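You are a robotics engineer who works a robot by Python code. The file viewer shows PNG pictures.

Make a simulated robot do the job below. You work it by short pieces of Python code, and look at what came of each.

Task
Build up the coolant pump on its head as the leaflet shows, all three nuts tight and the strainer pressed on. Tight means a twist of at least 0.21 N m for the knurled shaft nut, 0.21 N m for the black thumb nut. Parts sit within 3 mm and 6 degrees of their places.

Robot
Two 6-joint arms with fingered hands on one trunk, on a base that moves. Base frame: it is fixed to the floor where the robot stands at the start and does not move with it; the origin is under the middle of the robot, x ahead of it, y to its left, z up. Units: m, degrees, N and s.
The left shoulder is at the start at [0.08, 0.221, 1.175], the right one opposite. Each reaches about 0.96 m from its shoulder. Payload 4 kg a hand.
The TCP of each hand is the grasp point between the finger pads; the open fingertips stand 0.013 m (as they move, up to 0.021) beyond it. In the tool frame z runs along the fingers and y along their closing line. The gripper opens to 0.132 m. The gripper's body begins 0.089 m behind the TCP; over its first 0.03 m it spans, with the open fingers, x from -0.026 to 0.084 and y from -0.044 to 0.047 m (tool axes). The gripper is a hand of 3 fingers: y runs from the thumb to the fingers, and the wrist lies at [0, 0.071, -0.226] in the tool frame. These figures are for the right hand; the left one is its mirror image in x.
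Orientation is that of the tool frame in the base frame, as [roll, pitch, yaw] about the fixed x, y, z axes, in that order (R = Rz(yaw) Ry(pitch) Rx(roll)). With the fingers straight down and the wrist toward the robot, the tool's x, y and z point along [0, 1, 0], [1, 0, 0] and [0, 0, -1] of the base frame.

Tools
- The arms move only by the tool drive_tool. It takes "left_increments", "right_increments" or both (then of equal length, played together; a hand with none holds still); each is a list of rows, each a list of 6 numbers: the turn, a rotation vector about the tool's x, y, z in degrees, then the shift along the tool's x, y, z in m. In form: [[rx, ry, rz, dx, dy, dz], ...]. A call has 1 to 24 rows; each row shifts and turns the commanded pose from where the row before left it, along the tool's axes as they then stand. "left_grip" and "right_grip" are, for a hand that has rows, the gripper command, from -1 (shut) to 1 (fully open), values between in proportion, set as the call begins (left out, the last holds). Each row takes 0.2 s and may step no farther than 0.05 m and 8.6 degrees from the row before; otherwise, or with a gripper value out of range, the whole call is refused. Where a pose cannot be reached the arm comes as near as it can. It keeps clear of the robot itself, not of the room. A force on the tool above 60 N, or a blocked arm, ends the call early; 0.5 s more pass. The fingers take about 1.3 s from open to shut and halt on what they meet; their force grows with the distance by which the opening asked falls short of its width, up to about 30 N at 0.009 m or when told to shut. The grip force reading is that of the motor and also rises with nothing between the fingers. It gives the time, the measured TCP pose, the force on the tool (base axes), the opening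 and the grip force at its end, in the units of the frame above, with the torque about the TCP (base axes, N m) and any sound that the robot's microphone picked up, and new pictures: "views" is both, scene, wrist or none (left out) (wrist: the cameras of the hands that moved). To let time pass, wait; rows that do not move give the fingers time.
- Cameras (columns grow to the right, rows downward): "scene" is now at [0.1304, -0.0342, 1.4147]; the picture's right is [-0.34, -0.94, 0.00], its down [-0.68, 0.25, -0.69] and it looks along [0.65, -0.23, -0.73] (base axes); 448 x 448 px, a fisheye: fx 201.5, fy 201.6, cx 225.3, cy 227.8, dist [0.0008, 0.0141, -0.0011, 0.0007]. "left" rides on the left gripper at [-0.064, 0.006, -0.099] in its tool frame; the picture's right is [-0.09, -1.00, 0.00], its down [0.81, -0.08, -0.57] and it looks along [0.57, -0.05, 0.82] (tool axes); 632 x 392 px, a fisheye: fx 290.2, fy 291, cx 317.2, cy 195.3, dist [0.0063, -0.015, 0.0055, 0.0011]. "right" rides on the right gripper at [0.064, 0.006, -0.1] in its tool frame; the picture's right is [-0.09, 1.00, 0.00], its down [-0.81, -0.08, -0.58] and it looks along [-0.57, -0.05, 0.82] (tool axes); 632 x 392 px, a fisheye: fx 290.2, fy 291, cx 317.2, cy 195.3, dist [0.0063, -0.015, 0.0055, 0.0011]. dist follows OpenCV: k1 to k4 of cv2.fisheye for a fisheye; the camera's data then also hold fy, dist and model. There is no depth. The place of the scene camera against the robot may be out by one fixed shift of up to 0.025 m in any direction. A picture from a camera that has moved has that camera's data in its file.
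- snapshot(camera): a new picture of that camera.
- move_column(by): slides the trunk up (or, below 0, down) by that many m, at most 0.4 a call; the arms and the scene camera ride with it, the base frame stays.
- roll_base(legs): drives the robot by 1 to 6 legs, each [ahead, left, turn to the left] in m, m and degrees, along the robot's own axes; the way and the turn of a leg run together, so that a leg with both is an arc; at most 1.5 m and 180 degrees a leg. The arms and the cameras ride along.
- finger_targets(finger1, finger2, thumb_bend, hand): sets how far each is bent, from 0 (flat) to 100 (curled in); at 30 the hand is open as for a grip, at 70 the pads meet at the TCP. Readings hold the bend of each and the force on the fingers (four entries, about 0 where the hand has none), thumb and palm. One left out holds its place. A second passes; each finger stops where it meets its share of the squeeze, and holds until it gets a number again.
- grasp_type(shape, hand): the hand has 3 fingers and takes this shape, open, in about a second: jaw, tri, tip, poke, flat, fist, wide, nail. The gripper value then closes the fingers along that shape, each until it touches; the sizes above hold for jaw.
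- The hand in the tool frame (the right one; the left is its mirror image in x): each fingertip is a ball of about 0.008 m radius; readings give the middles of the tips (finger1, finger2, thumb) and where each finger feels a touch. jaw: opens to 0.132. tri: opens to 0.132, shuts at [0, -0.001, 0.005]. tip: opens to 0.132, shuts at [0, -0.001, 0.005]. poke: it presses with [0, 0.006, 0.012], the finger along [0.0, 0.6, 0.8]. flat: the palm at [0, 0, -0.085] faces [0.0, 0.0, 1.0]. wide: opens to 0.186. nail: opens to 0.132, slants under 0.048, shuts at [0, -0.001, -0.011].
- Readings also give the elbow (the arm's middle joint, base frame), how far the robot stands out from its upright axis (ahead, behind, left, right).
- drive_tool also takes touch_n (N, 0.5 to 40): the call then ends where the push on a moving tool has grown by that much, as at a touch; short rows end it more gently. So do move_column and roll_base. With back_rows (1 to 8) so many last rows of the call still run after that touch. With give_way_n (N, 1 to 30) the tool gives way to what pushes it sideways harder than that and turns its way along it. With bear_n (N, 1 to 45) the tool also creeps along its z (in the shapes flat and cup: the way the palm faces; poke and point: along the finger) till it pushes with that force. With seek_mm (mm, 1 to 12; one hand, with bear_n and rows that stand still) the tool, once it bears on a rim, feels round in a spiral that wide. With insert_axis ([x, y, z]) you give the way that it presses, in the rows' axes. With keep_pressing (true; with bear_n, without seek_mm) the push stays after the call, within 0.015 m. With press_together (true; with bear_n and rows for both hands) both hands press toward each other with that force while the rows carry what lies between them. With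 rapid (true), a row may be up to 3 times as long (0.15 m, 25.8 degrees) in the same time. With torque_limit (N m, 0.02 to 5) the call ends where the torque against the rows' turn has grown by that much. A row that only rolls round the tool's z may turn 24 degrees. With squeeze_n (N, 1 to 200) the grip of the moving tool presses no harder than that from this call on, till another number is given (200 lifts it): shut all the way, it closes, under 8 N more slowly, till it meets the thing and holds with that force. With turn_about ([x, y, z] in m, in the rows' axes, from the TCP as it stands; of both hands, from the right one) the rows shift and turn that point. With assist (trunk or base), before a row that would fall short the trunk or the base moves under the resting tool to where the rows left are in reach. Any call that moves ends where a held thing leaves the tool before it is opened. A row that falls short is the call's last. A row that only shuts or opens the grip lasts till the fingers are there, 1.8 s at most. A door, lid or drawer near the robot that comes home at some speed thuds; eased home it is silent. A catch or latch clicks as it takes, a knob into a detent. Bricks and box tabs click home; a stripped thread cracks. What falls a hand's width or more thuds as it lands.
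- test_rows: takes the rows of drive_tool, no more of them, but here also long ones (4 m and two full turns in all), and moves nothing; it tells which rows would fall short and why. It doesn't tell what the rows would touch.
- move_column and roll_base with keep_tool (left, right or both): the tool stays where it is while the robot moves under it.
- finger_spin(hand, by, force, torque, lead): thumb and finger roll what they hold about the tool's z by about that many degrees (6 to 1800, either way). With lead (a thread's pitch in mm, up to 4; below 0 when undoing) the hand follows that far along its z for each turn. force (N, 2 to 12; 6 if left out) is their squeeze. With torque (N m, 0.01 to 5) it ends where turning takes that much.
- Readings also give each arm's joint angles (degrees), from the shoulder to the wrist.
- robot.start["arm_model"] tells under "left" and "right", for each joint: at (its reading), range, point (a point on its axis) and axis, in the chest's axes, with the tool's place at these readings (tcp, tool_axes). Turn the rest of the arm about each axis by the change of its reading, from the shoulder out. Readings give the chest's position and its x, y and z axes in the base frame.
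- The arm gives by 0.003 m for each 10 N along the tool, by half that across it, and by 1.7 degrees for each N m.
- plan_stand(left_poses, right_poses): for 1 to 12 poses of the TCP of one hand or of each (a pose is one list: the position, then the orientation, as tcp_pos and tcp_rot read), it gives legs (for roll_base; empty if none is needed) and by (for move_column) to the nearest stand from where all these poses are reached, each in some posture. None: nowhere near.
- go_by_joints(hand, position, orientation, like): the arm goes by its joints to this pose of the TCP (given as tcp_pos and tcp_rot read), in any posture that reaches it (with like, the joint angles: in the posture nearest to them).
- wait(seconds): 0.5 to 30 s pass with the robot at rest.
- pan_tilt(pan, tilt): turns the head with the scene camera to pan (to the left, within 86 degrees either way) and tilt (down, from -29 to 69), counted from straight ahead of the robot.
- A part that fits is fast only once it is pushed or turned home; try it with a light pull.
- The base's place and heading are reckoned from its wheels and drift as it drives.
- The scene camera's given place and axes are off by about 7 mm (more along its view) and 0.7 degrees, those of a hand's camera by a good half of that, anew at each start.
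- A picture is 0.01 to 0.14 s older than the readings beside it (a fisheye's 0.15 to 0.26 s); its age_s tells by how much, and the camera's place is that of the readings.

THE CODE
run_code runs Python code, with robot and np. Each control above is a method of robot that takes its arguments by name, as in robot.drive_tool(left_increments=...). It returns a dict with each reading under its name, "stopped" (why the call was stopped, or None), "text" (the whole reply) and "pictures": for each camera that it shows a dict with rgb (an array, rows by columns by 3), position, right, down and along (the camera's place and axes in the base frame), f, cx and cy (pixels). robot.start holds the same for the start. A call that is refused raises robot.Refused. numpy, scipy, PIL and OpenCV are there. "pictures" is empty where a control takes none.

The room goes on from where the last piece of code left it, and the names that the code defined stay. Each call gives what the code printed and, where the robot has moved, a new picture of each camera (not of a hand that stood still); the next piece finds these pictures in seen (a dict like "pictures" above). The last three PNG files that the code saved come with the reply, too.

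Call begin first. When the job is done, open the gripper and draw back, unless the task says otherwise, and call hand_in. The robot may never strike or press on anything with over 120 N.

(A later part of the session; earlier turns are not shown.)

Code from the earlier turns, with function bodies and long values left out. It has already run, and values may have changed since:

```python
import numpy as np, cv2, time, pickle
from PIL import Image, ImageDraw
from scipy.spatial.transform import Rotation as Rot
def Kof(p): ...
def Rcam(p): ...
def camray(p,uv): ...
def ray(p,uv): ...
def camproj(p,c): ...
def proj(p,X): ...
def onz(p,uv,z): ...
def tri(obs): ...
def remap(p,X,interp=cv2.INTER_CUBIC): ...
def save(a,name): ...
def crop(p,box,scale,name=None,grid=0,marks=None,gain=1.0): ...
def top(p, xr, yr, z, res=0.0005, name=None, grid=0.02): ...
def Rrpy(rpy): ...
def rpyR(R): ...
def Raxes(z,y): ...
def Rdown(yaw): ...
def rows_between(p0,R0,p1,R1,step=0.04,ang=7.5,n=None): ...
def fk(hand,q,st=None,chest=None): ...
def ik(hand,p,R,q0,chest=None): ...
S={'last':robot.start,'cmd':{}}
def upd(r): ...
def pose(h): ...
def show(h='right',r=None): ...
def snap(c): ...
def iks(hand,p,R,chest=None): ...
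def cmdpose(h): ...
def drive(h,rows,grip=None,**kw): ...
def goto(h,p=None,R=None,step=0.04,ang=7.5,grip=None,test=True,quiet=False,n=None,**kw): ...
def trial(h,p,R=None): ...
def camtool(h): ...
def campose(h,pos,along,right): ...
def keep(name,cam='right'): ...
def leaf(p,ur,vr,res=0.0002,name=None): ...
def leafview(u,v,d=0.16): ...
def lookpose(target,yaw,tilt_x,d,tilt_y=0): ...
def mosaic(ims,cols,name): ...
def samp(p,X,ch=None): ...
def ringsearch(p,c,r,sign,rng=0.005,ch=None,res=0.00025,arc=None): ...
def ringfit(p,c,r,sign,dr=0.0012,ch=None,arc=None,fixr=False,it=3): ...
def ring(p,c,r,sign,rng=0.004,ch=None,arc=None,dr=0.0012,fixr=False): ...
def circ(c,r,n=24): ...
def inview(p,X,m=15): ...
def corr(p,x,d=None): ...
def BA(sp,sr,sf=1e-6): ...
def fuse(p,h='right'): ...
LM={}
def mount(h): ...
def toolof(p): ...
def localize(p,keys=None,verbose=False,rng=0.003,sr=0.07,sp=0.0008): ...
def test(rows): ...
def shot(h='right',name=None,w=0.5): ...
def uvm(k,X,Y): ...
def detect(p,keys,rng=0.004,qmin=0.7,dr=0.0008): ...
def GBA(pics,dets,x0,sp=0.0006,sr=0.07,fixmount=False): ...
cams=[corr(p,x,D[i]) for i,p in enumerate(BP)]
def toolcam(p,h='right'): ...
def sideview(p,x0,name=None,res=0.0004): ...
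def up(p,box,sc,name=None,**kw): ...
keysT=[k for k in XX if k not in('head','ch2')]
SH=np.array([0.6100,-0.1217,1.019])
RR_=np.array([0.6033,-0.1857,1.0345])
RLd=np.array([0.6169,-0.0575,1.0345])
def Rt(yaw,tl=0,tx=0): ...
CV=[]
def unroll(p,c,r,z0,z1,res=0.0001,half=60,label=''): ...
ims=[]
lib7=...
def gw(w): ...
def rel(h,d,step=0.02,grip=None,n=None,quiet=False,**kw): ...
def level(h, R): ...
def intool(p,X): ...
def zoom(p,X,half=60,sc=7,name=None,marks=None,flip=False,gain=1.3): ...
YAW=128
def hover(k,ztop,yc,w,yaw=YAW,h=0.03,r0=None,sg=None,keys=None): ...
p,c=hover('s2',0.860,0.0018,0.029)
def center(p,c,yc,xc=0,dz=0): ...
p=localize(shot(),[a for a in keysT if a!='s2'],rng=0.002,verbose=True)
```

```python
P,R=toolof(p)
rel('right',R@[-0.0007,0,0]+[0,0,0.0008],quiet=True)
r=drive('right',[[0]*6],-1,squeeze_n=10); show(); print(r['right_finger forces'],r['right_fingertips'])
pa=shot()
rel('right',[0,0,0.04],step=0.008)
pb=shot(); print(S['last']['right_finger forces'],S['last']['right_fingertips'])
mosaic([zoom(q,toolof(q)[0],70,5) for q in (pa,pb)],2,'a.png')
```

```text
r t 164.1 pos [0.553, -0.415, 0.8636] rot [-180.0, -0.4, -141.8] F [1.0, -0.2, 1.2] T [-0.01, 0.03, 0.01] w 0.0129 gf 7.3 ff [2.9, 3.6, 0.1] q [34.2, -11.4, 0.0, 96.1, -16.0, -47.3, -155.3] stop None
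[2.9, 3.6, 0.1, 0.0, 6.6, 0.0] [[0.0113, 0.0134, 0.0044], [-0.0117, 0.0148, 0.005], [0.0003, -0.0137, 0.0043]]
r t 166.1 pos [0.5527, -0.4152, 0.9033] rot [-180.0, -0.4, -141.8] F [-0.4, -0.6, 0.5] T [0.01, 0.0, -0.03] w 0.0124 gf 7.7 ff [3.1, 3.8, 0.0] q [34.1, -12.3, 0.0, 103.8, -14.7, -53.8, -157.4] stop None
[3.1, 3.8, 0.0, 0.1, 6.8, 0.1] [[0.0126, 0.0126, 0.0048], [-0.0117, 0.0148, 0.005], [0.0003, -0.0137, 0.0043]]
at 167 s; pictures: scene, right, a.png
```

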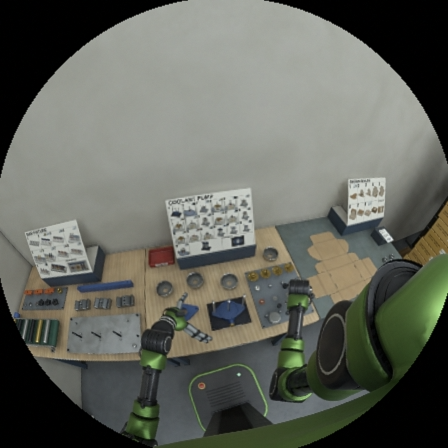

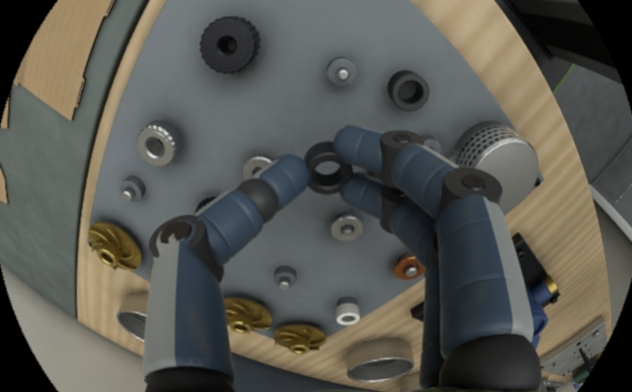

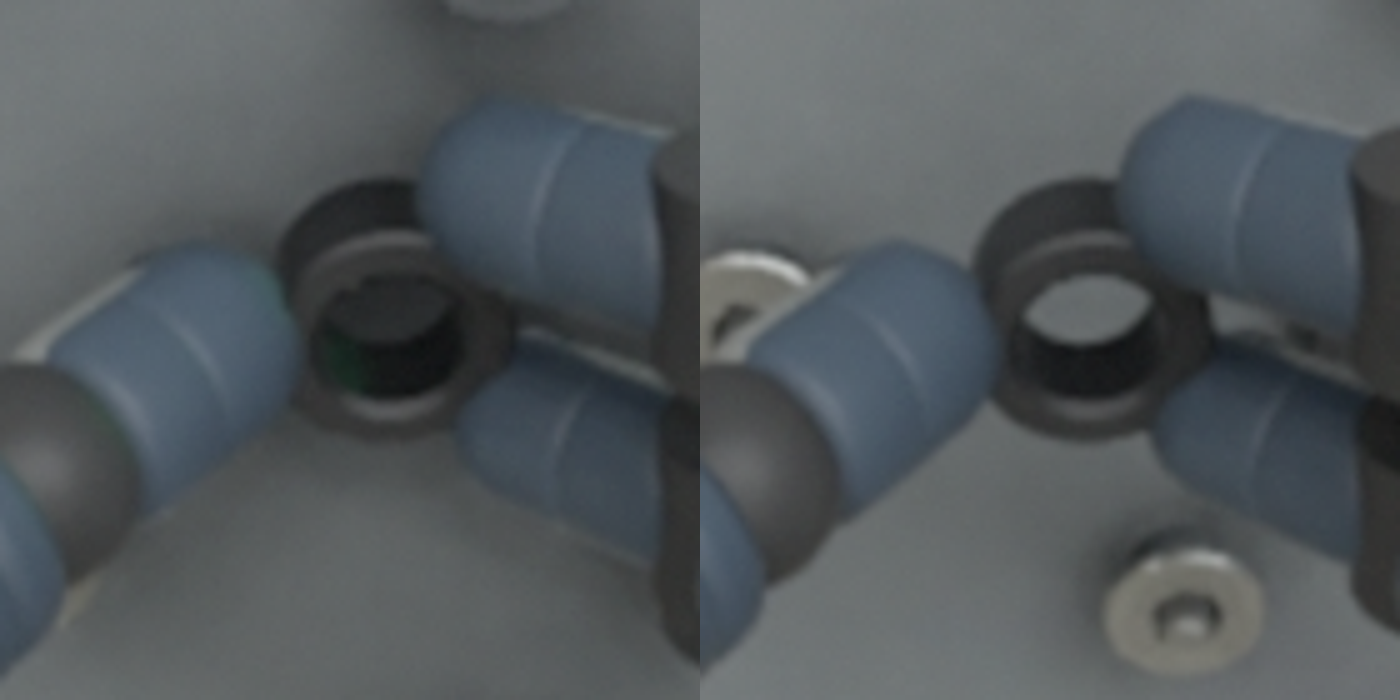

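```python
def tcam(p):
    q=toolcam(p,p['hand']); return q
q=tcam(pb)
c1,r1,q1=ringfit(q,[0,0.002,0.0036],0.0066,0,0.001,arc=np.arange(-60,61,5)); print('top near',c1,r1,q1)
c1,r1,q1=ringfit(q,[0,0.002,0.0036],0.0066,-1,0.0012,arc=np.arange(-50,51,5),fixr=True); print('top near',c1,r1,q1)
c2,r2,q2=ringfit(q,[0,0.002,0.0156],0.0066,-1,0.0012,arc=np.arange(130,231,5),fixr=True); print('bottom far',c2,r2,q2)
c3,r3,q3=ringfit(q,[0,0.002,0.0036],0.0104,1,0.0012,arc=np.arange(150,240,5),fixr=True); print('top outer far',c3,r3,q3)
c4,r4,q4=ringfit(q,[0,0.002,0.0156],0.0104,1,0.0012,arc=np.arange(-60,10,5),fixr=True); print('bottom outer near',c4,r4,q4)
zoom(q,[0,0,0],45,10,'a.png',marks=np.r_[circ(c1,r1),circ(c2,r2),circ(c3,r3),circ(c4,r4)])
```

```text
top near [-0.0007  0.0031  0.0036] 0.006133847655903632 1.0
top near [-0.0013  0.0031  0.0036] 0.0066 1.0
bottom far [-0.0018  0.0024  0.0156] 0.0066 1.0
top outer far [-0.001   0.0027  0.0036] 0.0104 1.0
bottom outer near [0.     0.002  0.0156] 0.0104 0.0
at 167 s; pictures: a.png
```

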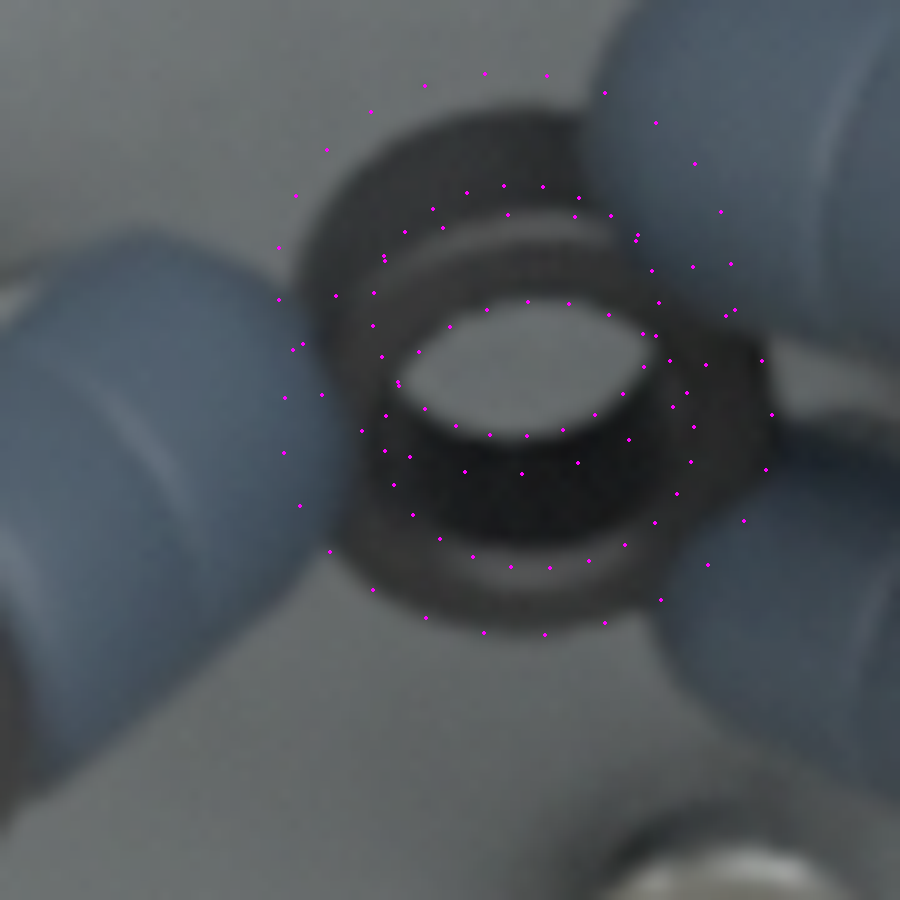

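```python
keysT=[k for k in keysT if k!='s2']
held=np.array([-0.0011,0.0026,0.0156])
R=Rt(YAW); p0,_=pose('right')
goto('right',[p0[0]+0.02,p0[1]+0.02,1.075],R,step=0.03)
goto('right',SH-R@held+[0,0,0.04],R,step=0.03)
goto('right',SH-R@held+[0,0,0.016],R,step=0.01)
def look(held,tip=SH,r0=0.006,half=50,sc=7,rr=0.0066):
    p=localize(shot(),keysT,verbose=True,rng=0.002); L=shot('left',w=0)
    P,R=toolof(p); B=P+R@held; print('bore-tip',((B-tip)*1000).round(2),'rpy',rpyR(R).round(2))
    a=zoom(p,tip,half,sc,marks=np.r_[circ(tip,r0-0.001),circ(B,rr,12)])
    b=zoom(L,tip,half,sc,flip=True,gain=1)
    mosaic([a,b],2,'a.png'); return p,L,B
p,L,B=look(held)
```

```text
r t 168.4 pos [0.5727, -0.3953, 1.0751] rot [179.8, 0.1, -142.3] F [0.7, -0.4, 1.3] T [0.05, 0.03, 0.0] w 0.0127 gf 9.8 ff [3.7, 5.2, 0.0] q [29.2, -6.5, 0.0, 127.8, -14.8, -84.0, -160.0] stop None
r t 171.0 pos [0.6098, -0.1244, 1.0747] rot [-179.8, -0.2, -142.0] F [-0.2, 0.8, -0.5] T [0.03, -0.05, -0.04] w 0.012 gf 9.7 ff [4.2, 5.6, 0.1] q [-21.7, -3.2, 0.0, 124.3, -39.8, -104.1, -122.0] stop None
r t 172.1 pos [0.6109, -0.1236, 1.0498] rot [179.7, 0.3, -142.0] F [-0.9, -0.1, -0.2] T [-0.04, -0.02, -0.02] w 0.012 gf 9.7 ff [4.3, 5.5, 0.0] q [-21.3, -4.7, 0.0, 121.5, -38.5, -100.4, -119.1] stop None
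loc 5 shift [-0.89  0.1  -0.04] [-0.    0.03  0.  ] med 0.06998220777543906
bore-tip [-0.32  1.09 15.36] rpy [ 179.77    0.28 -141.95]
at 173 s; pictures: scene, right, a.png
```

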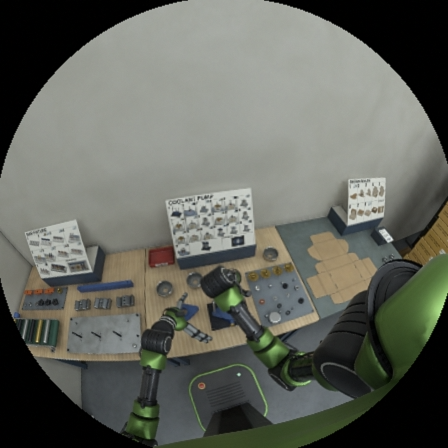

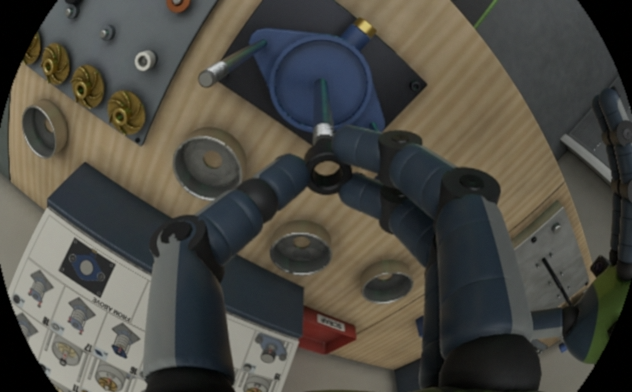

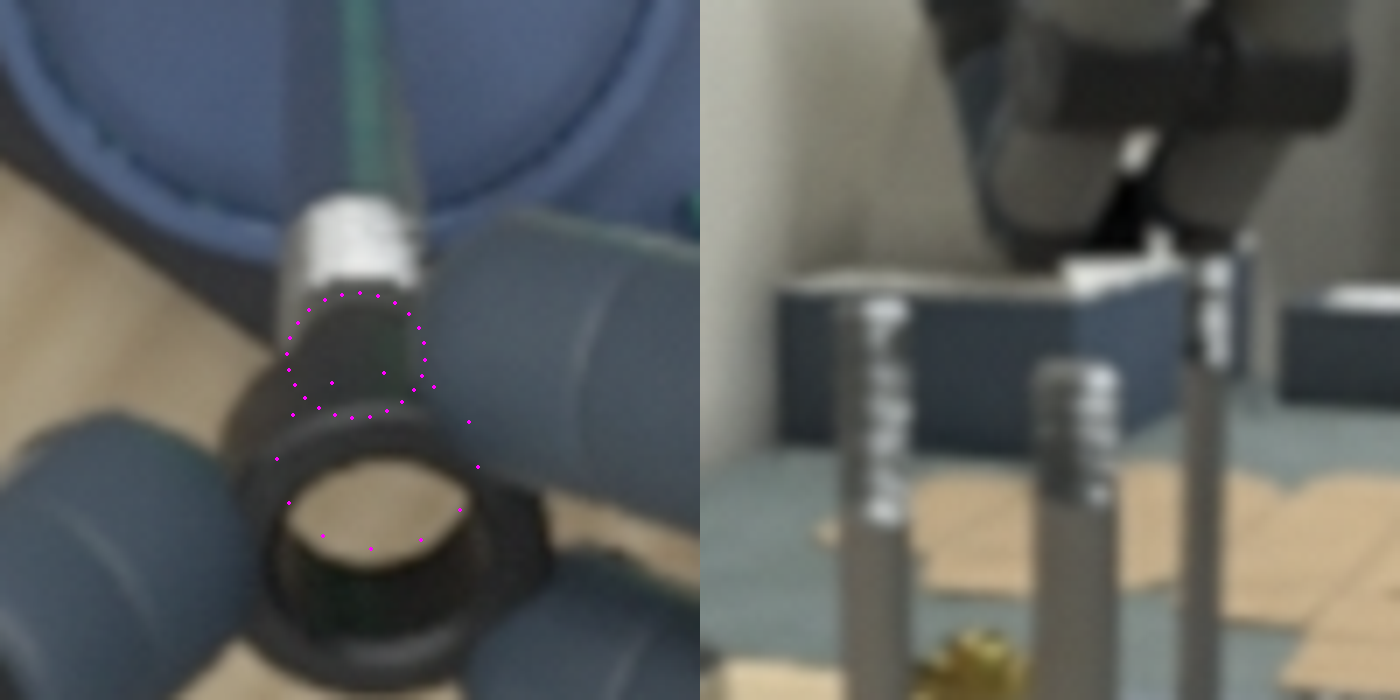

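```python
def bore(p,c0,ztop,H,r,sg=-1,ch=None,a=50):
    q=tcam(p)
    c1,_,q1=ringfit(q,[c0[0],c0[1],ztop],r,sg,0.0012,ch,arc=np.arange(-a,a+1,5),fixr=True)
    c2,_,q2=ringfit(q,[c0[0],c0[1],ztop+H],r,sg,0.0012,ch,arc=np.arange(180-a,181+a,5),fixr=True)
    print('bore',c1*1000,q1,c2*1000,q2); return c1,c2
c1,c2=bore(p,held,0.0036,0.012,0.0065)
held=np.r_[(c1[:2]+c2[:2])/2,0.0156]
level('right',Rt(YAW))
def align(held,gap,tip=SH,it=2):
    for _ in range(it):
        p=localize(shot(),keysT,rng=0.002); P,R=toolof(p); e=tip+[0,0,gap]-(P+R@held)
        print('err',(e*1000).round(2))
        if np.hypot(*e[:2])<0.0003 and abs(e[2])<0.001: break
        rel('right',e,step=0.005,quiet=True)
align(held,0.003,it=3)
p,L,B=look(held)
```

```text
bore [-1.1042  2.725   3.6   ] 1.0 [-2.25    2.1412 15.6   ] 1.0
err [ -0.72  -0.62 -12.21]
err [-0.12  0.35 -0.36]
err [ 0.03  0.26 -0.44]
loc 5 shift [-0.43  0.1  -0.07] [-0.01  0.02  0.03] med 0.06289256829701628
bore-tip [-0.07 -0.27  3.46] rpy [-179.81    0.08 -141.98]
at 177 s; pictures: scene, right, a.png
```

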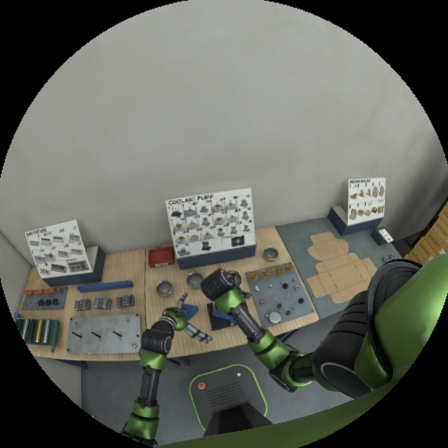

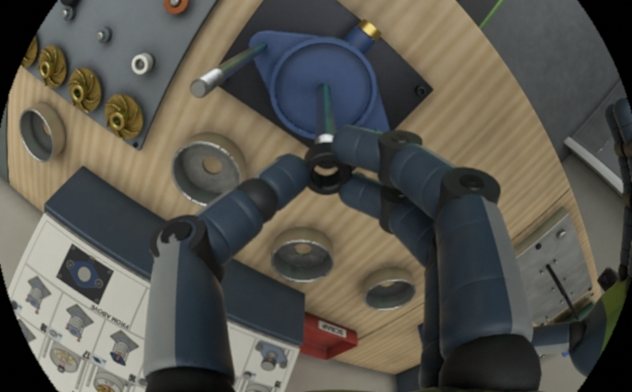

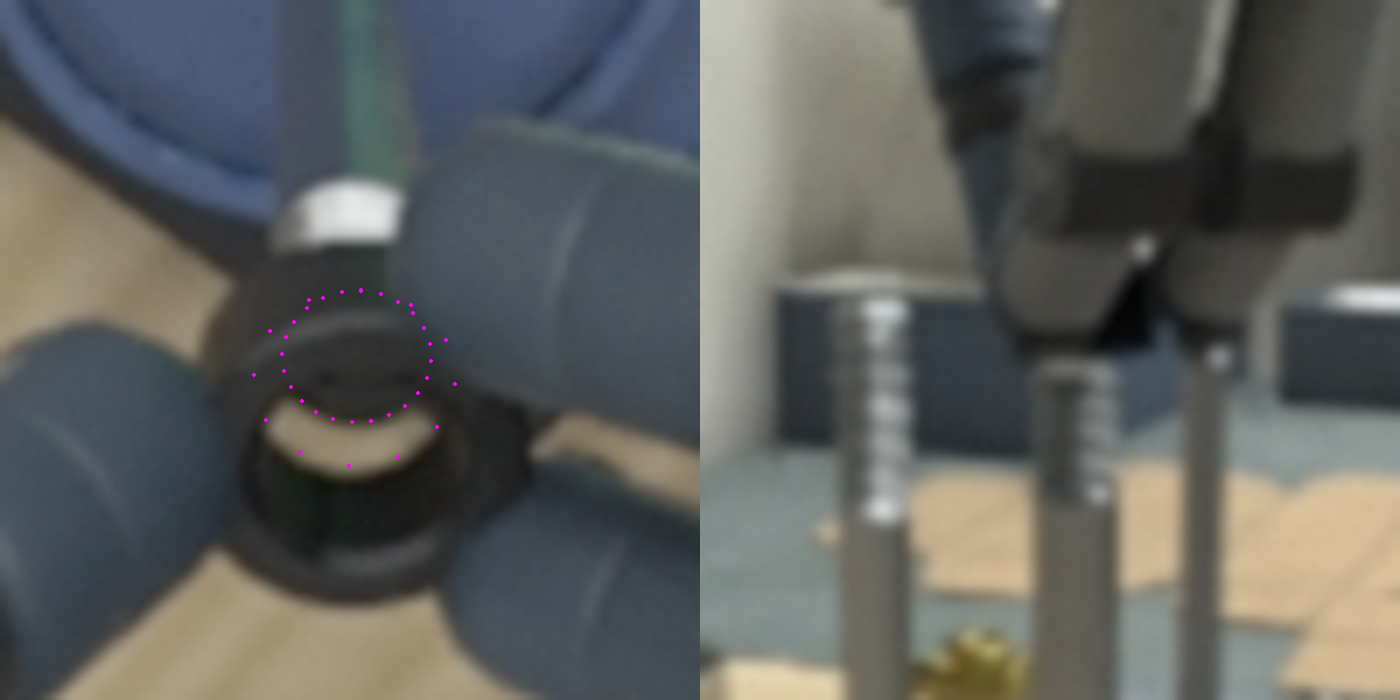

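```python
r=rel('right',[0,0,-0.018],step=0.001,touch_n=3)
p,L,B=look(held); show()
```

```text
r t 180.9 pos [0.6105, -0.1242, 1.0208] rot [-179.8, 0.1, -141.9] F [0.6, -0.4, -0.1] T [0.0, 0.05, 0.01] w 0.0116 gf 10.0 ff [4.4, 5.5, 0.1] q [-21.6, -6.3, 0.0, 117.8, -38.6, -96.4, -115.8] stop None
loc 5 shift [-0.61 -0.43  0.09] [-0.04  0.03  0.02] med 0.06192847331321616
bore-tip [ -0.08   0.09 -14.88] rpy [-179.77    0.08 -141.99]
r t 181.4 pos [0.6105, -0.1243, 1.0205] rot [-179.8, 0.1, -142.0] F [0.4, 0.3, 0.3] T [0.04, -0.01, 0.01] w 0.0116 gf 9.9 ff [4.3, 5.5, 0.0] q [-21.6, -6.3, 0.0, 117.7, -38.6, -96.4, -115.8] stop None
at 181 s; pictures: scene, right, a.png
```

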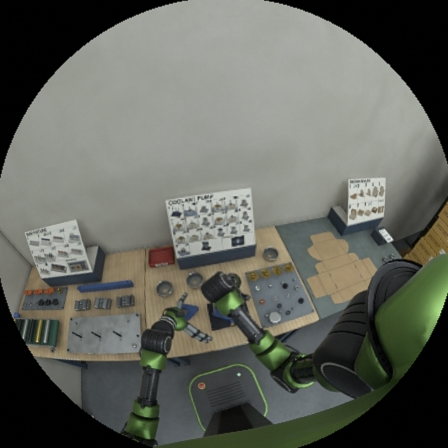

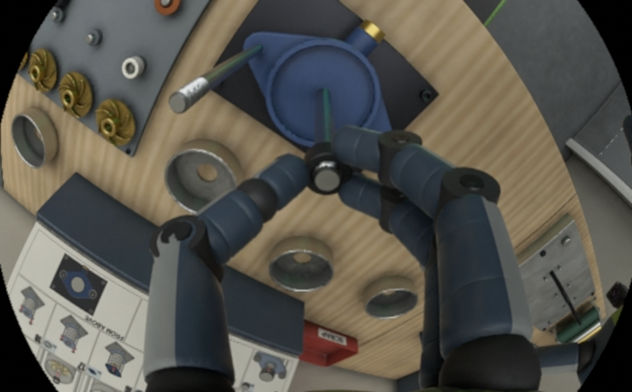

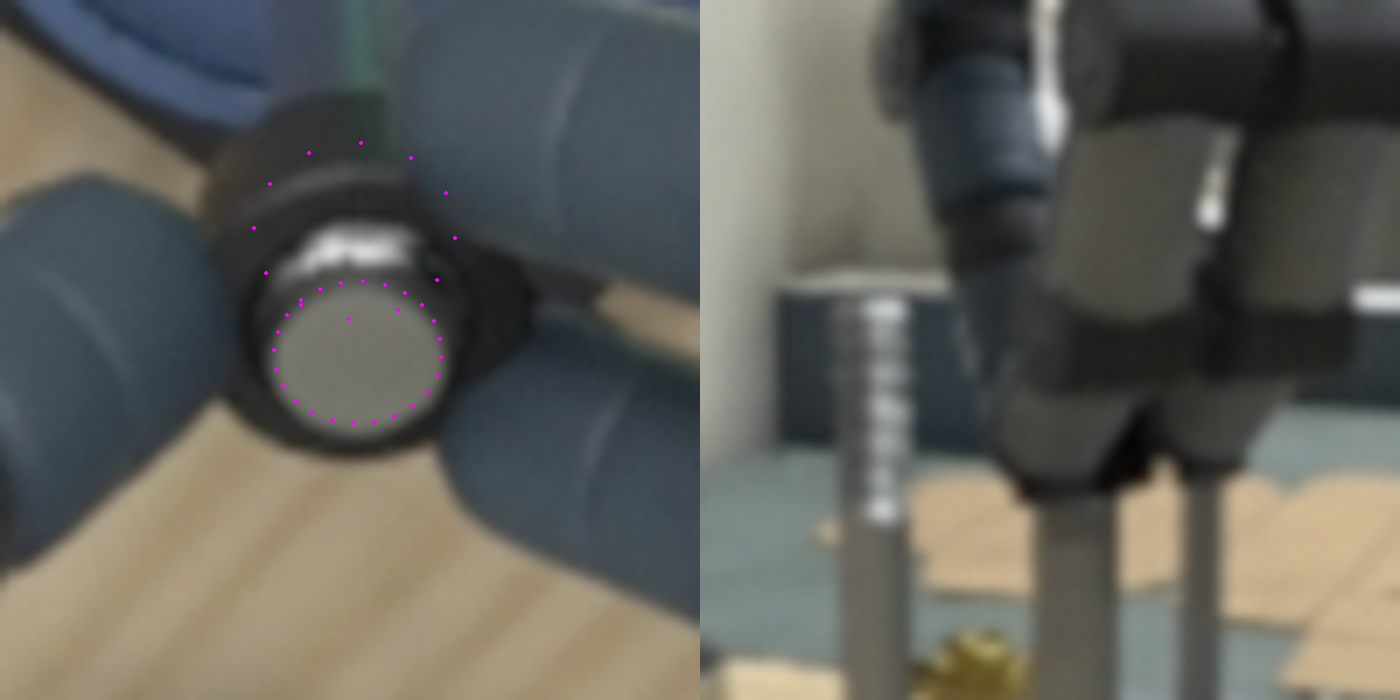

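```python
r=rel('right',[0,0,-0.03],step=0.003,touch_n=4)
if not r['stopped']: r=rel('right',[0,0,-0.032],step=0.003,touch_n=4)
p=shot(); L=shot('left',w=0)
up(L,(200,70,440,310),5,'a.png',gain=1.3)
print(intool(p,RR_),intool(p,RLd),intool(p,SH))
```

```text
r t 183.9 pos [0.6103, -0.1233, 0.99] rot [-179.8, 0.0, -142.0] F [0.2, -0.9, 0.4] T [-0.01, -0.01, -0.01] w 0.0115 gf 9.9 ff [4.3, 5.3, 0.0] q [-21.6, -7.2, 0.0, 113.6, -38.4, -92.4, -112.5] stop None
r t 186.5 pos [0.6104, -0.125, 0.9589] rot [-179.8, 0.1, -142.0] F [-0.1, -1.0, 0.1] T [0.01, 0.0, 0.02] w 0.0118 gf 10.1 ff [4.8, 5.5, 0.0] q [-21.6, -7.9, 0.0, 108.8, -38.4, -88.2, -109.2] stop None
[ 0.0437 -0.0437 -0.0753] [-0.046   0.0489 -0.0755] [-0.001   0.0027 -0.0599]
at 187 s; pictures: scene, right, a.png
```

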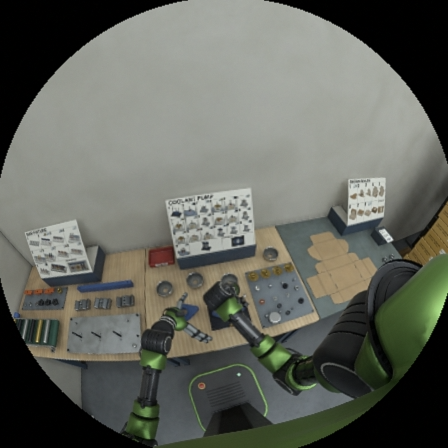

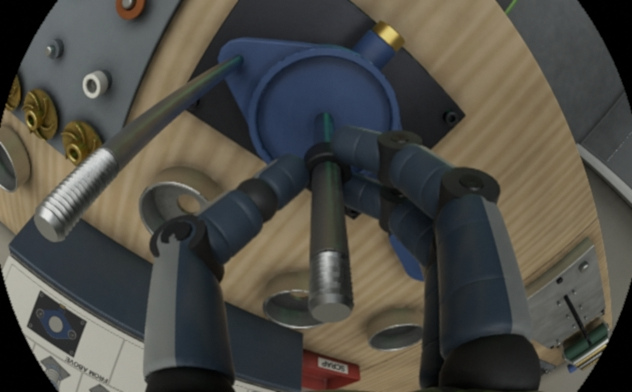

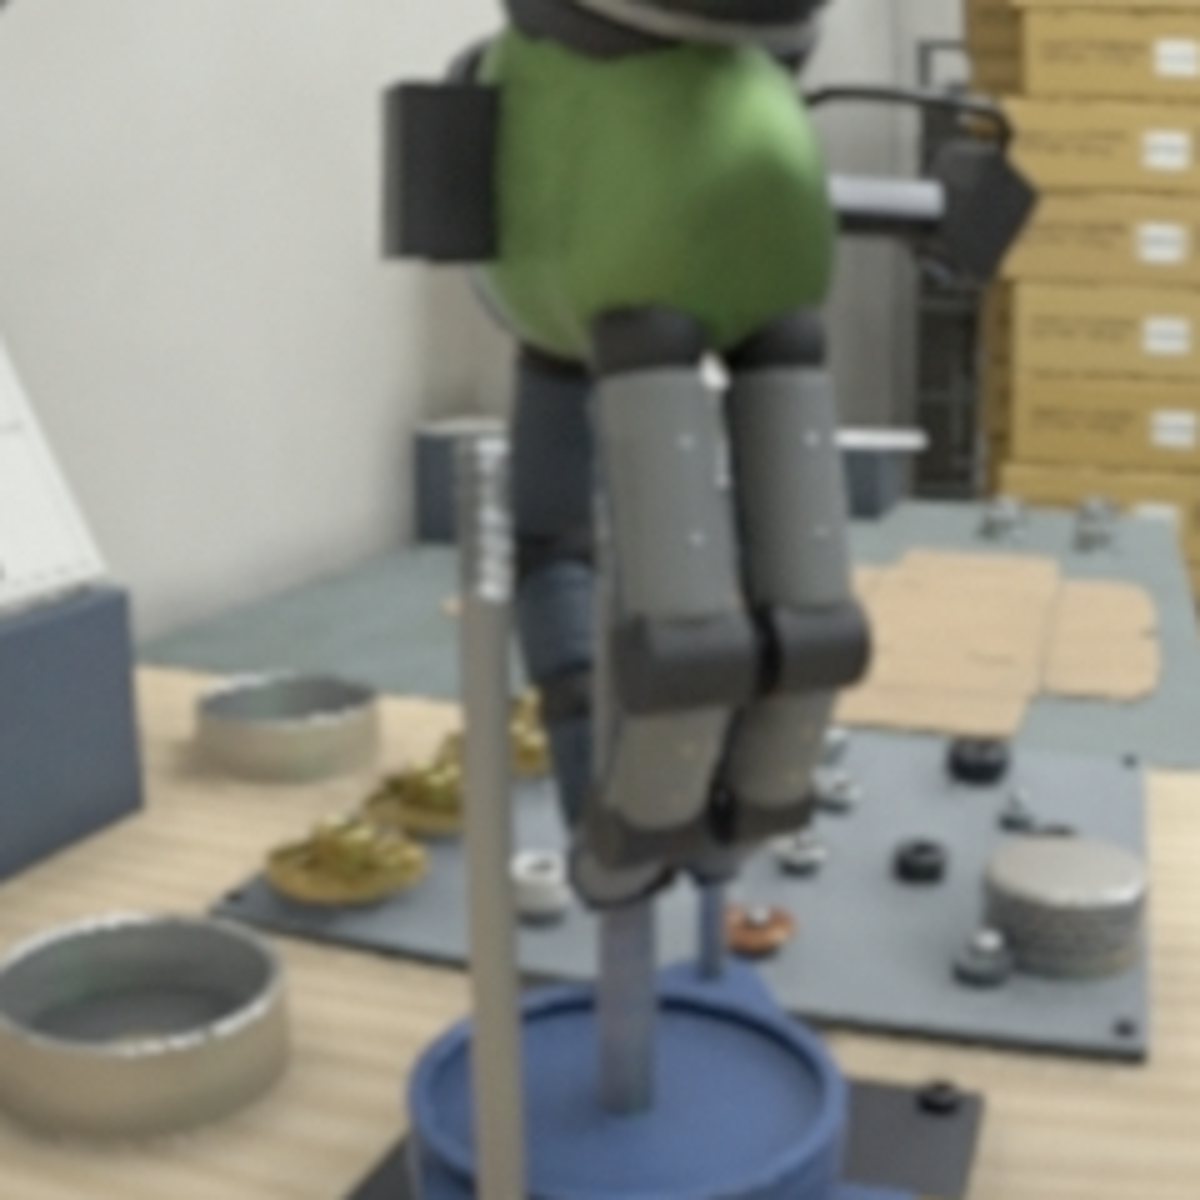

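```python
r=rel('right',[0,0,-0.021],step=0.002,touch_n=3)
r=drive('right',[[0]*6]*2,gw(0.026)); show(); print([l for l in r['text'].split('\n') if 'sound' in l or 'hear' in l], [k for k in r if k not in robot.start])
p=shot(); L=shot('left',w=0)
up(L,(200,50,440,290),5,'a.png',gain=1.3)
```

```text
r t 189.8 pos [0.6108, -0.1246, 0.9358] rot [-179.8, 0.1, -142.0] F [0.3, -0.4, -0.3] T [0.03, 0.01, 0.0] w 0.0121 gf 7.2 ff [4.1, 3.8, 0.1] q [-21.6, -7.9, 0.0, 105.3, -38.5, -85.3, -107.0] stop None
r t 191.2 pos [0.6105, -0.1246, 0.9359] rot [-179.8, 0.1, -142.0] F [-0.1, 0.1, 0.2] T [-0.03, -0.02, 0.01] w 0.0247 gf 0.1 ff [0.0, 0.1, 0.1] q [-21.6, -8.0, 0.0, 105.3, -38.5, -85.3, -107.0] stop None
[] ['left_mean force', 'right_mean force', "right joints allow a turn about the tool's z of"]
at 192 s; pictures: scene, right, a.png
```

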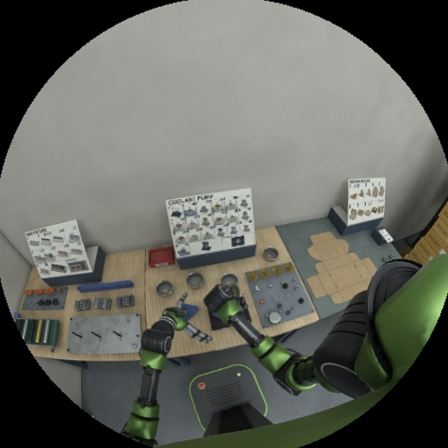

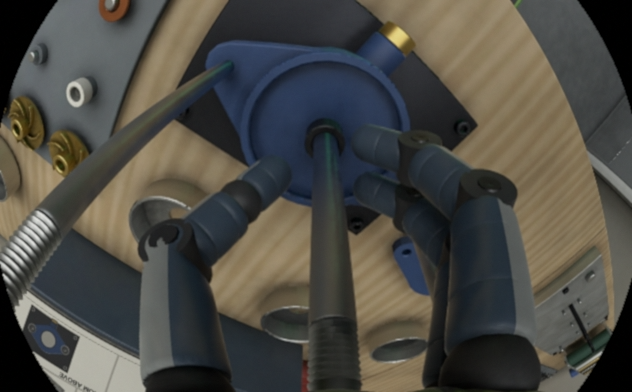

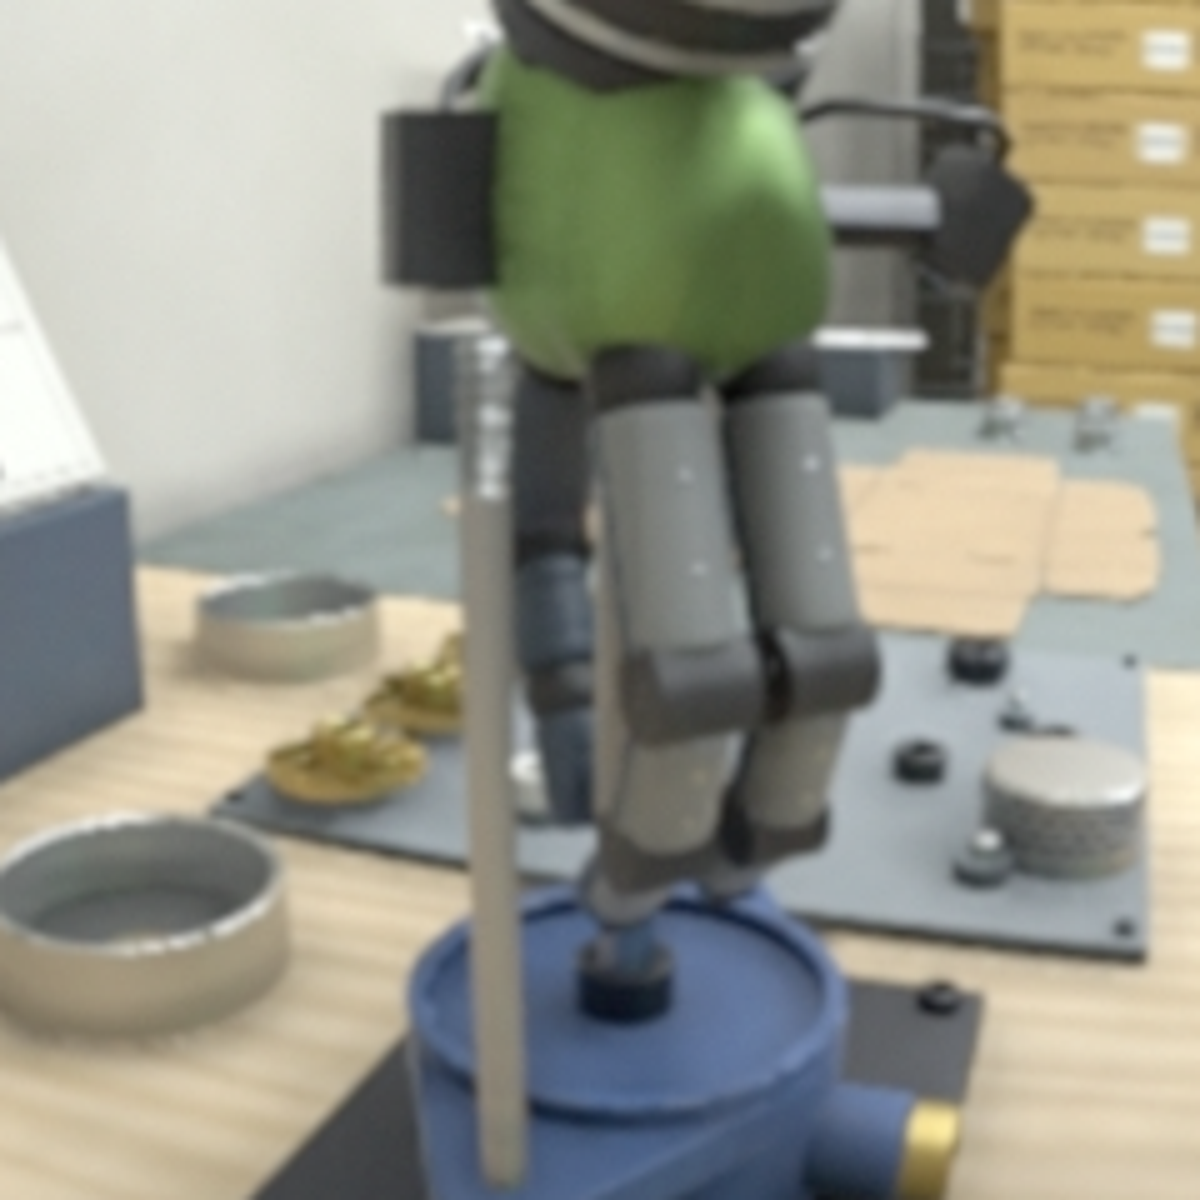

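```python
def sounds(r): return {k:r[k] for k in r if k not in robot.start and 'mean force' not in k and 'joints allow' not in k}
rel('right',[0,0,0.135],step=0.012)
goto('right',[0.775,-0.195,1.07],Rt(YAW),step=0.03,grip=gw(0.115))
goto('right',[0.775,-0.19,0.95],Rt(YAW,15),step=0.03)
pa=localize(shot(),keysT,verbose=True,rng=0.002)
goto('right',[0.765,-0.184,0.90],Rt(YAW),step=0.02)
pb=localize(shot(),keysT,verbose=True,rng=0.002)
mosaic([zoom(q,[0.764,-0.184,0.86],120,3) for q in (pa,pb)],2,'a.png')
mosaic([top(q,(0.70,0.83),(-0.25,-0.12),0.872,0.0002,grid=0.01) for q in (pa,pb)],2,'b.png')
```

```text
r t 194.6 pos [0.6108, -0.1243, 1.0709] rot [-179.8, 0.1, -142.0] F [-0.1, 0.0, 0.0] T [0.0, -0.01, -0.01] w 0.0247 gf 0.1 ff [0.0, 0.1, 0.1] q [-21.7, -3.7, 0.0, 123.9, -39.6, -103.2, -121.3] stop None
r t 196.4 pos [0.7748, -0.1961, 1.0705] rot [179.9, -0.1, -141.9] F [0.0, 0.1, 0.7] T [0.01, 0.04, 0.0] w 0.1159 gf 0.0 ff [0.1, 0.0, 0.1] q [-5.9, 17.2, 0.0, 98.1, -33.1, -91.1, -129.8] stop None
r t 198.0 pos [0.7734, -0.1896, 0.9512] rot [-179.9, -15.1, -142.0] F [0.4, 0.5, -0.4] T [0.03, 0.0, -0.01] w 0.1159 gf 0.0 ff [0.1, 0.1, 0.0] q [-9.9, 22.8, 0.0, 68.2, -41.9, -83.5, -121.0] stop None
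r t 199.6 pos [0.7646, -0.1837, 0.8995] rot [-179.9, -0.3, -142.0] F [1.0, -0.2, -0.3] T [-0.02, 0.0, 0.0] w 0.1159 gf 0.0 ff [0.1, 0.0, 0.0] q [-7.5, 13.7, 0.0, 74.0, -36.7, -69.4, -112.6] stop None
at 200 s; pictures: scene, right, a.png, b.png
```

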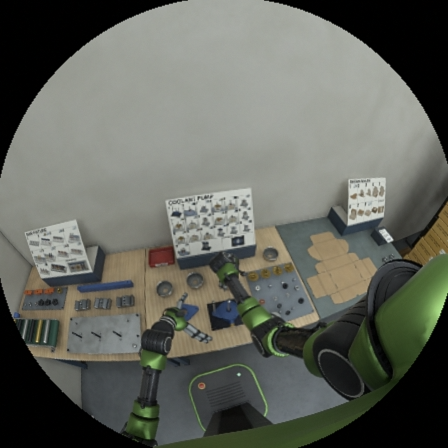

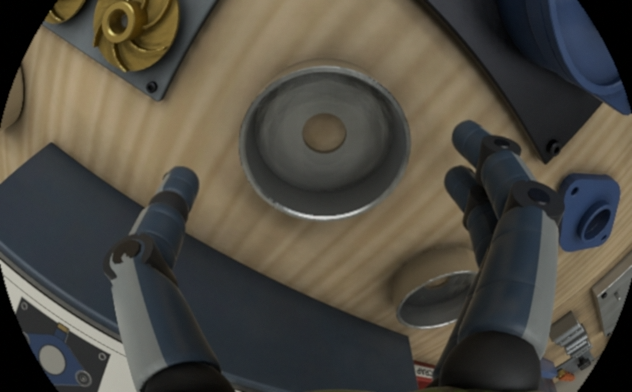

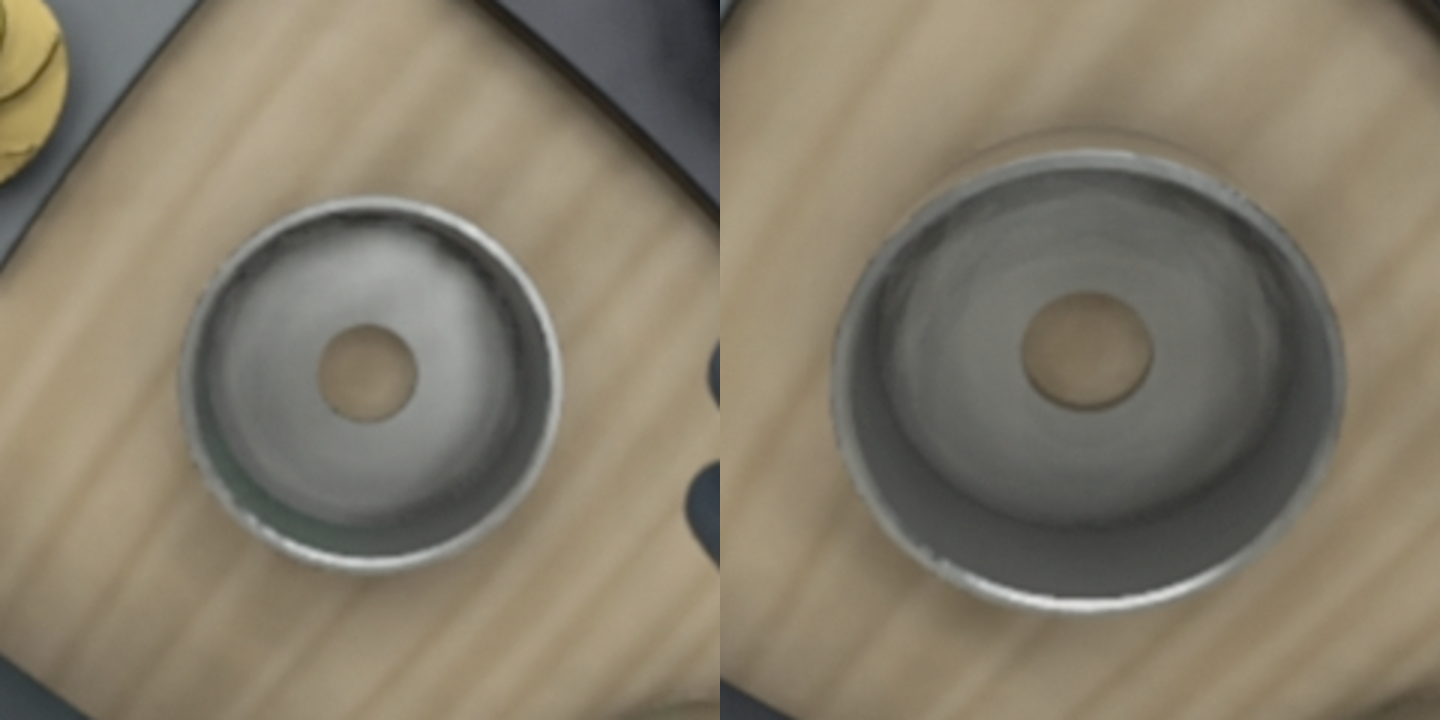

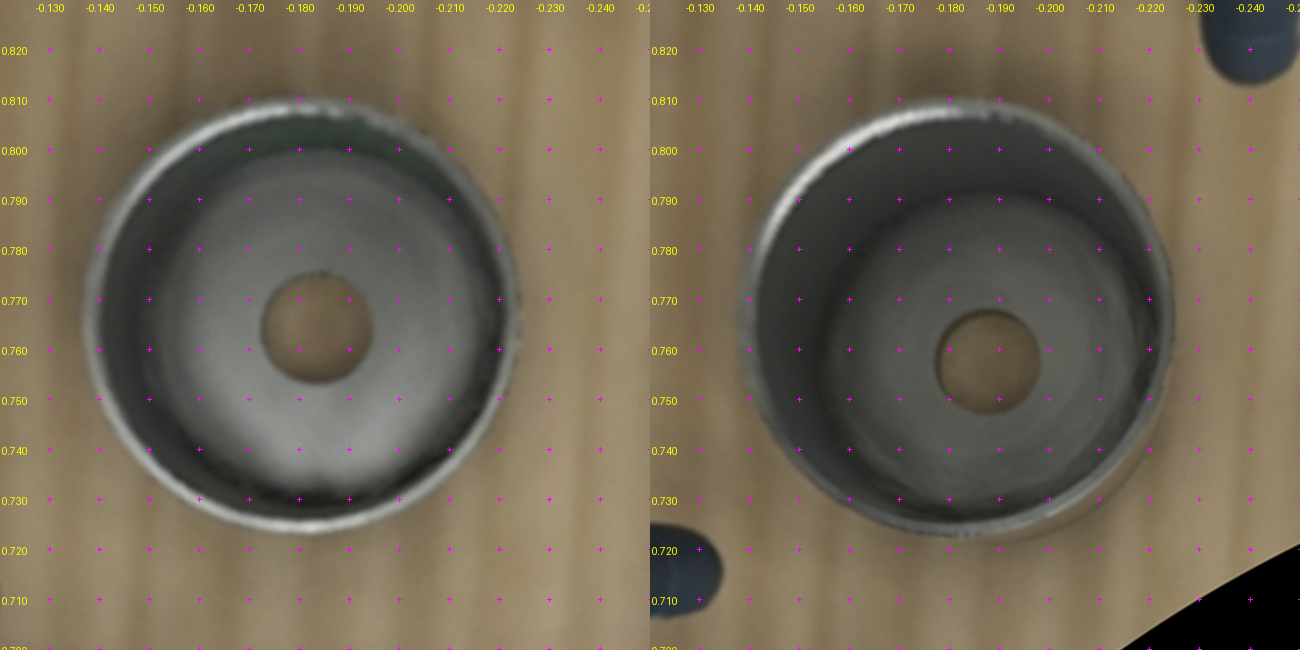

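```python
RB=(1,0,-1)
for q in (pa,pb):
    for z in (0.870,0.873,0.876):
        print(z,'inner',ring(q,[0.7667,-0.181,z],0.0405,1,0.003),'outer',ring(q,[0.7667,-0.181,z],0.0433,1,0.003,ch=RB)[:2])
    for z in (0.842,0.846):
        print(z,'hole',ring(q,[0.7667,-0.181,z],0.013,-1,0.003,ch=RB))
mosaic([unroll(CV[0],[0.7667,-0.181],0.043,0.835,0.88),unroll(L,[0.7667,-0.181],0.043,0.835,0.88)],2,'a.png')
```

```text
0.87 inner (array([ 0.7666, -0.1801,  0.87  ]), np.float64(0.04108140449469761), 0.8611111111111112) outer (array([ 0.7673, -0.1799,  0.87  ]), np.float64(0.044352555093021544))
0.873 inner (array([ 0.7663, -0.1805,  0.873 ]), np.float64(0.0404504260871788), 0.8611111111111112) outer (array([ 0.7669, -0.1803,  0.873 ]), np.float64(0.04367183978414834))
0.876 inner (array([ 0.7659, -0.1809,  0.876 ]), np.float64(0.039819453920882486), 0.8611111111111112) outer (array([ 0.7666, -0.1807,  0.876 ]), np.float64(0.04299038627075986))
0.842 hole (array([ 0.7676, -0.1799,  0.842 ]), np.float64(0.012552771929429742), 0.8055555555555556)
0.846 hole (array([ 0.7671, -0.1804,  0.846 ]), np.float64(0.012328616293108604), 0.8194444444444444)
0.87 inner (array([ 0.7668, -0.181 ,  0.87  ]), np.float64(0.04116156329919233), 0.7777777777777778) outer (array([ 0.7675, -0.1805,  0.87  ]), np.float64(0.044539183225725164))
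0.873 inner (array([ 0.7655, -0.1818,  0.873 ]), np.float64(0.04022523587161938), 0.7777777777777778) outer (array([ 0.7663, -0.1814,  0.873 ]), np.float64(0.0435256289012288))
0.876 inner (array([ 0.7637, -0.1834,  0.876 ]), np.float64(0.040045379762607636), 0.4861111111111111) outer (array([ 0.765 , -0.1822,  0.876 ]), np.float64(0.04251209550075635))
0.842 hole (array([ 0.7678, -0.1804,  0.842 ]), np.float64(0.012739700068348542), 0.7361111111111112)
0.846 hole (array([ 0.7665, -0.1813,  0.846 ]), np.float64(0.012423186125692548), 0.7361111111111112)
at 200 s; pictures: a.png
```

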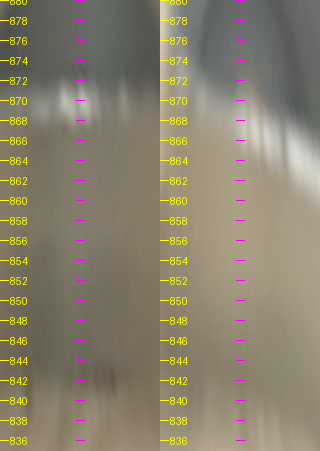

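```python
def cupmeas(p,c,zr=0.871,rng=0.003):
    a=ring(p,[c[0],c[1],zr],0.0409,1,rng); b=ring(p,[c[0],c[1],zr-0.028],0.0126,-1,rng,ch=RB)
    print('cup rim',a[0],round(a[1],5),round(a[2],2),'hole',b[0],round(b[1],5),round(b[2],2))
    return a[0]
c=cupmeas(pb,[0.7667,-0.181])
center(pb,c,0.0002,dz=-0.012)
p=shot(); c=cupmeas(p,c); print(intool(p,c)*1000)
P,R=toolof(p); center(p,c,0.0002,dz=0.872-P[2])
p=shot(); c=cupmeas(p,c); print(intool(p,c)*1000)
r=drive('right',[[0]*6],-1,squeeze_n=14); show(); print(r['right_finger forces'],r['right_fingertips'])
rel('right',[0,0,0.03],step=0.006)
p=shot(); show(); q=tcam(p)
hc=cupmeas(q,[0,0],zr=0.001) if False else None
a=ring(q,[0,0,0.001],0.0409,1,0.003); b=ring(q,[0,0,0.029],0.0126,-1,0.003,ch=RB); print(a,b)
zoom(q,[0,0,0.005],130,3.5,'a.png',marks=np.r_[circ(a[0],a[1]),circ(b[0],b[1])])
```

```text
cup rim [ 0.7664 -0.1813  0.871 ] 0.04085 0.78 hole [ 0.7675 -0.1806  0.843 ] 0.01266 0.72
cup rim [ 0.7664 -0.1814  0.871 ] 0.04043 0.76 hole [ 0.7677 -0.1806  0.843 ] 0.01258 0.78
[ 1.1995 -0.0739 15.2453]
cup rim [ 0.766 -0.183  0.871] 0.04114 0.51 hole [ 0.7676 -0.1807  0.843 ] 0.01269 0.81
[1.7364 0.2336 0.6924]
r t 204.5 pos [0.7678, -0.1822, 0.8721] rot [-179.9, -0.3, -142.0] F [-0.9, -0.8, 0.3] T [0.03, -0.01, -0.05] w 0.0816 gf 13.9 ff [5.4, 5.0, 0.1] q [-7.8, 15.0, 0.0, 67.6, -38.0, -65.5, -109.0] stop None
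[5.4, 5.0, 0.1, 0.0, 10.8, 0.0] [[0.0123, 0.0478, 0.0063], [-0.012, 0.0486, 0.0046], [-0.0003, -0.0507, 0.0037]]
r t 206.0 pos [0.766, -0.1807, 0.9015] rot [-179.9, -0.3, -142.0] F [-0.5, -0.3, -4.0] T [0.0, 0.02, 0.01] w 0.0801 gf 14.4 ff [6.9, 7.4, 0.0] q [-7.9, 13.8, 0.0, 74.2, -36.7, -69.9, -112.4] stop None
r t 206.5 pos [0.7661, -0.1808, 0.9016] rot [-179.9, -0.3, -142.0] F [-1.1, 0.5, -4.2] T [0.02, 0.02, -0.01] w 0.0801 gf 13.8 ff [7.0, 7.3, 0.1] q [-7.9, 13.8, 0.0, 74.2, -36.7, -70.0, -112.4] stop None
(array([ 0.0014, -0.0004,  0.001 ]), np.float64(0.04136377496766913), 0.4861111111111111) (array([-0.0015,  0.0009,  0.029 ]), np.float64(0.012809099276980424), 0.8611111111111112)
at 207 s; pictures: scene, right, a.png
```

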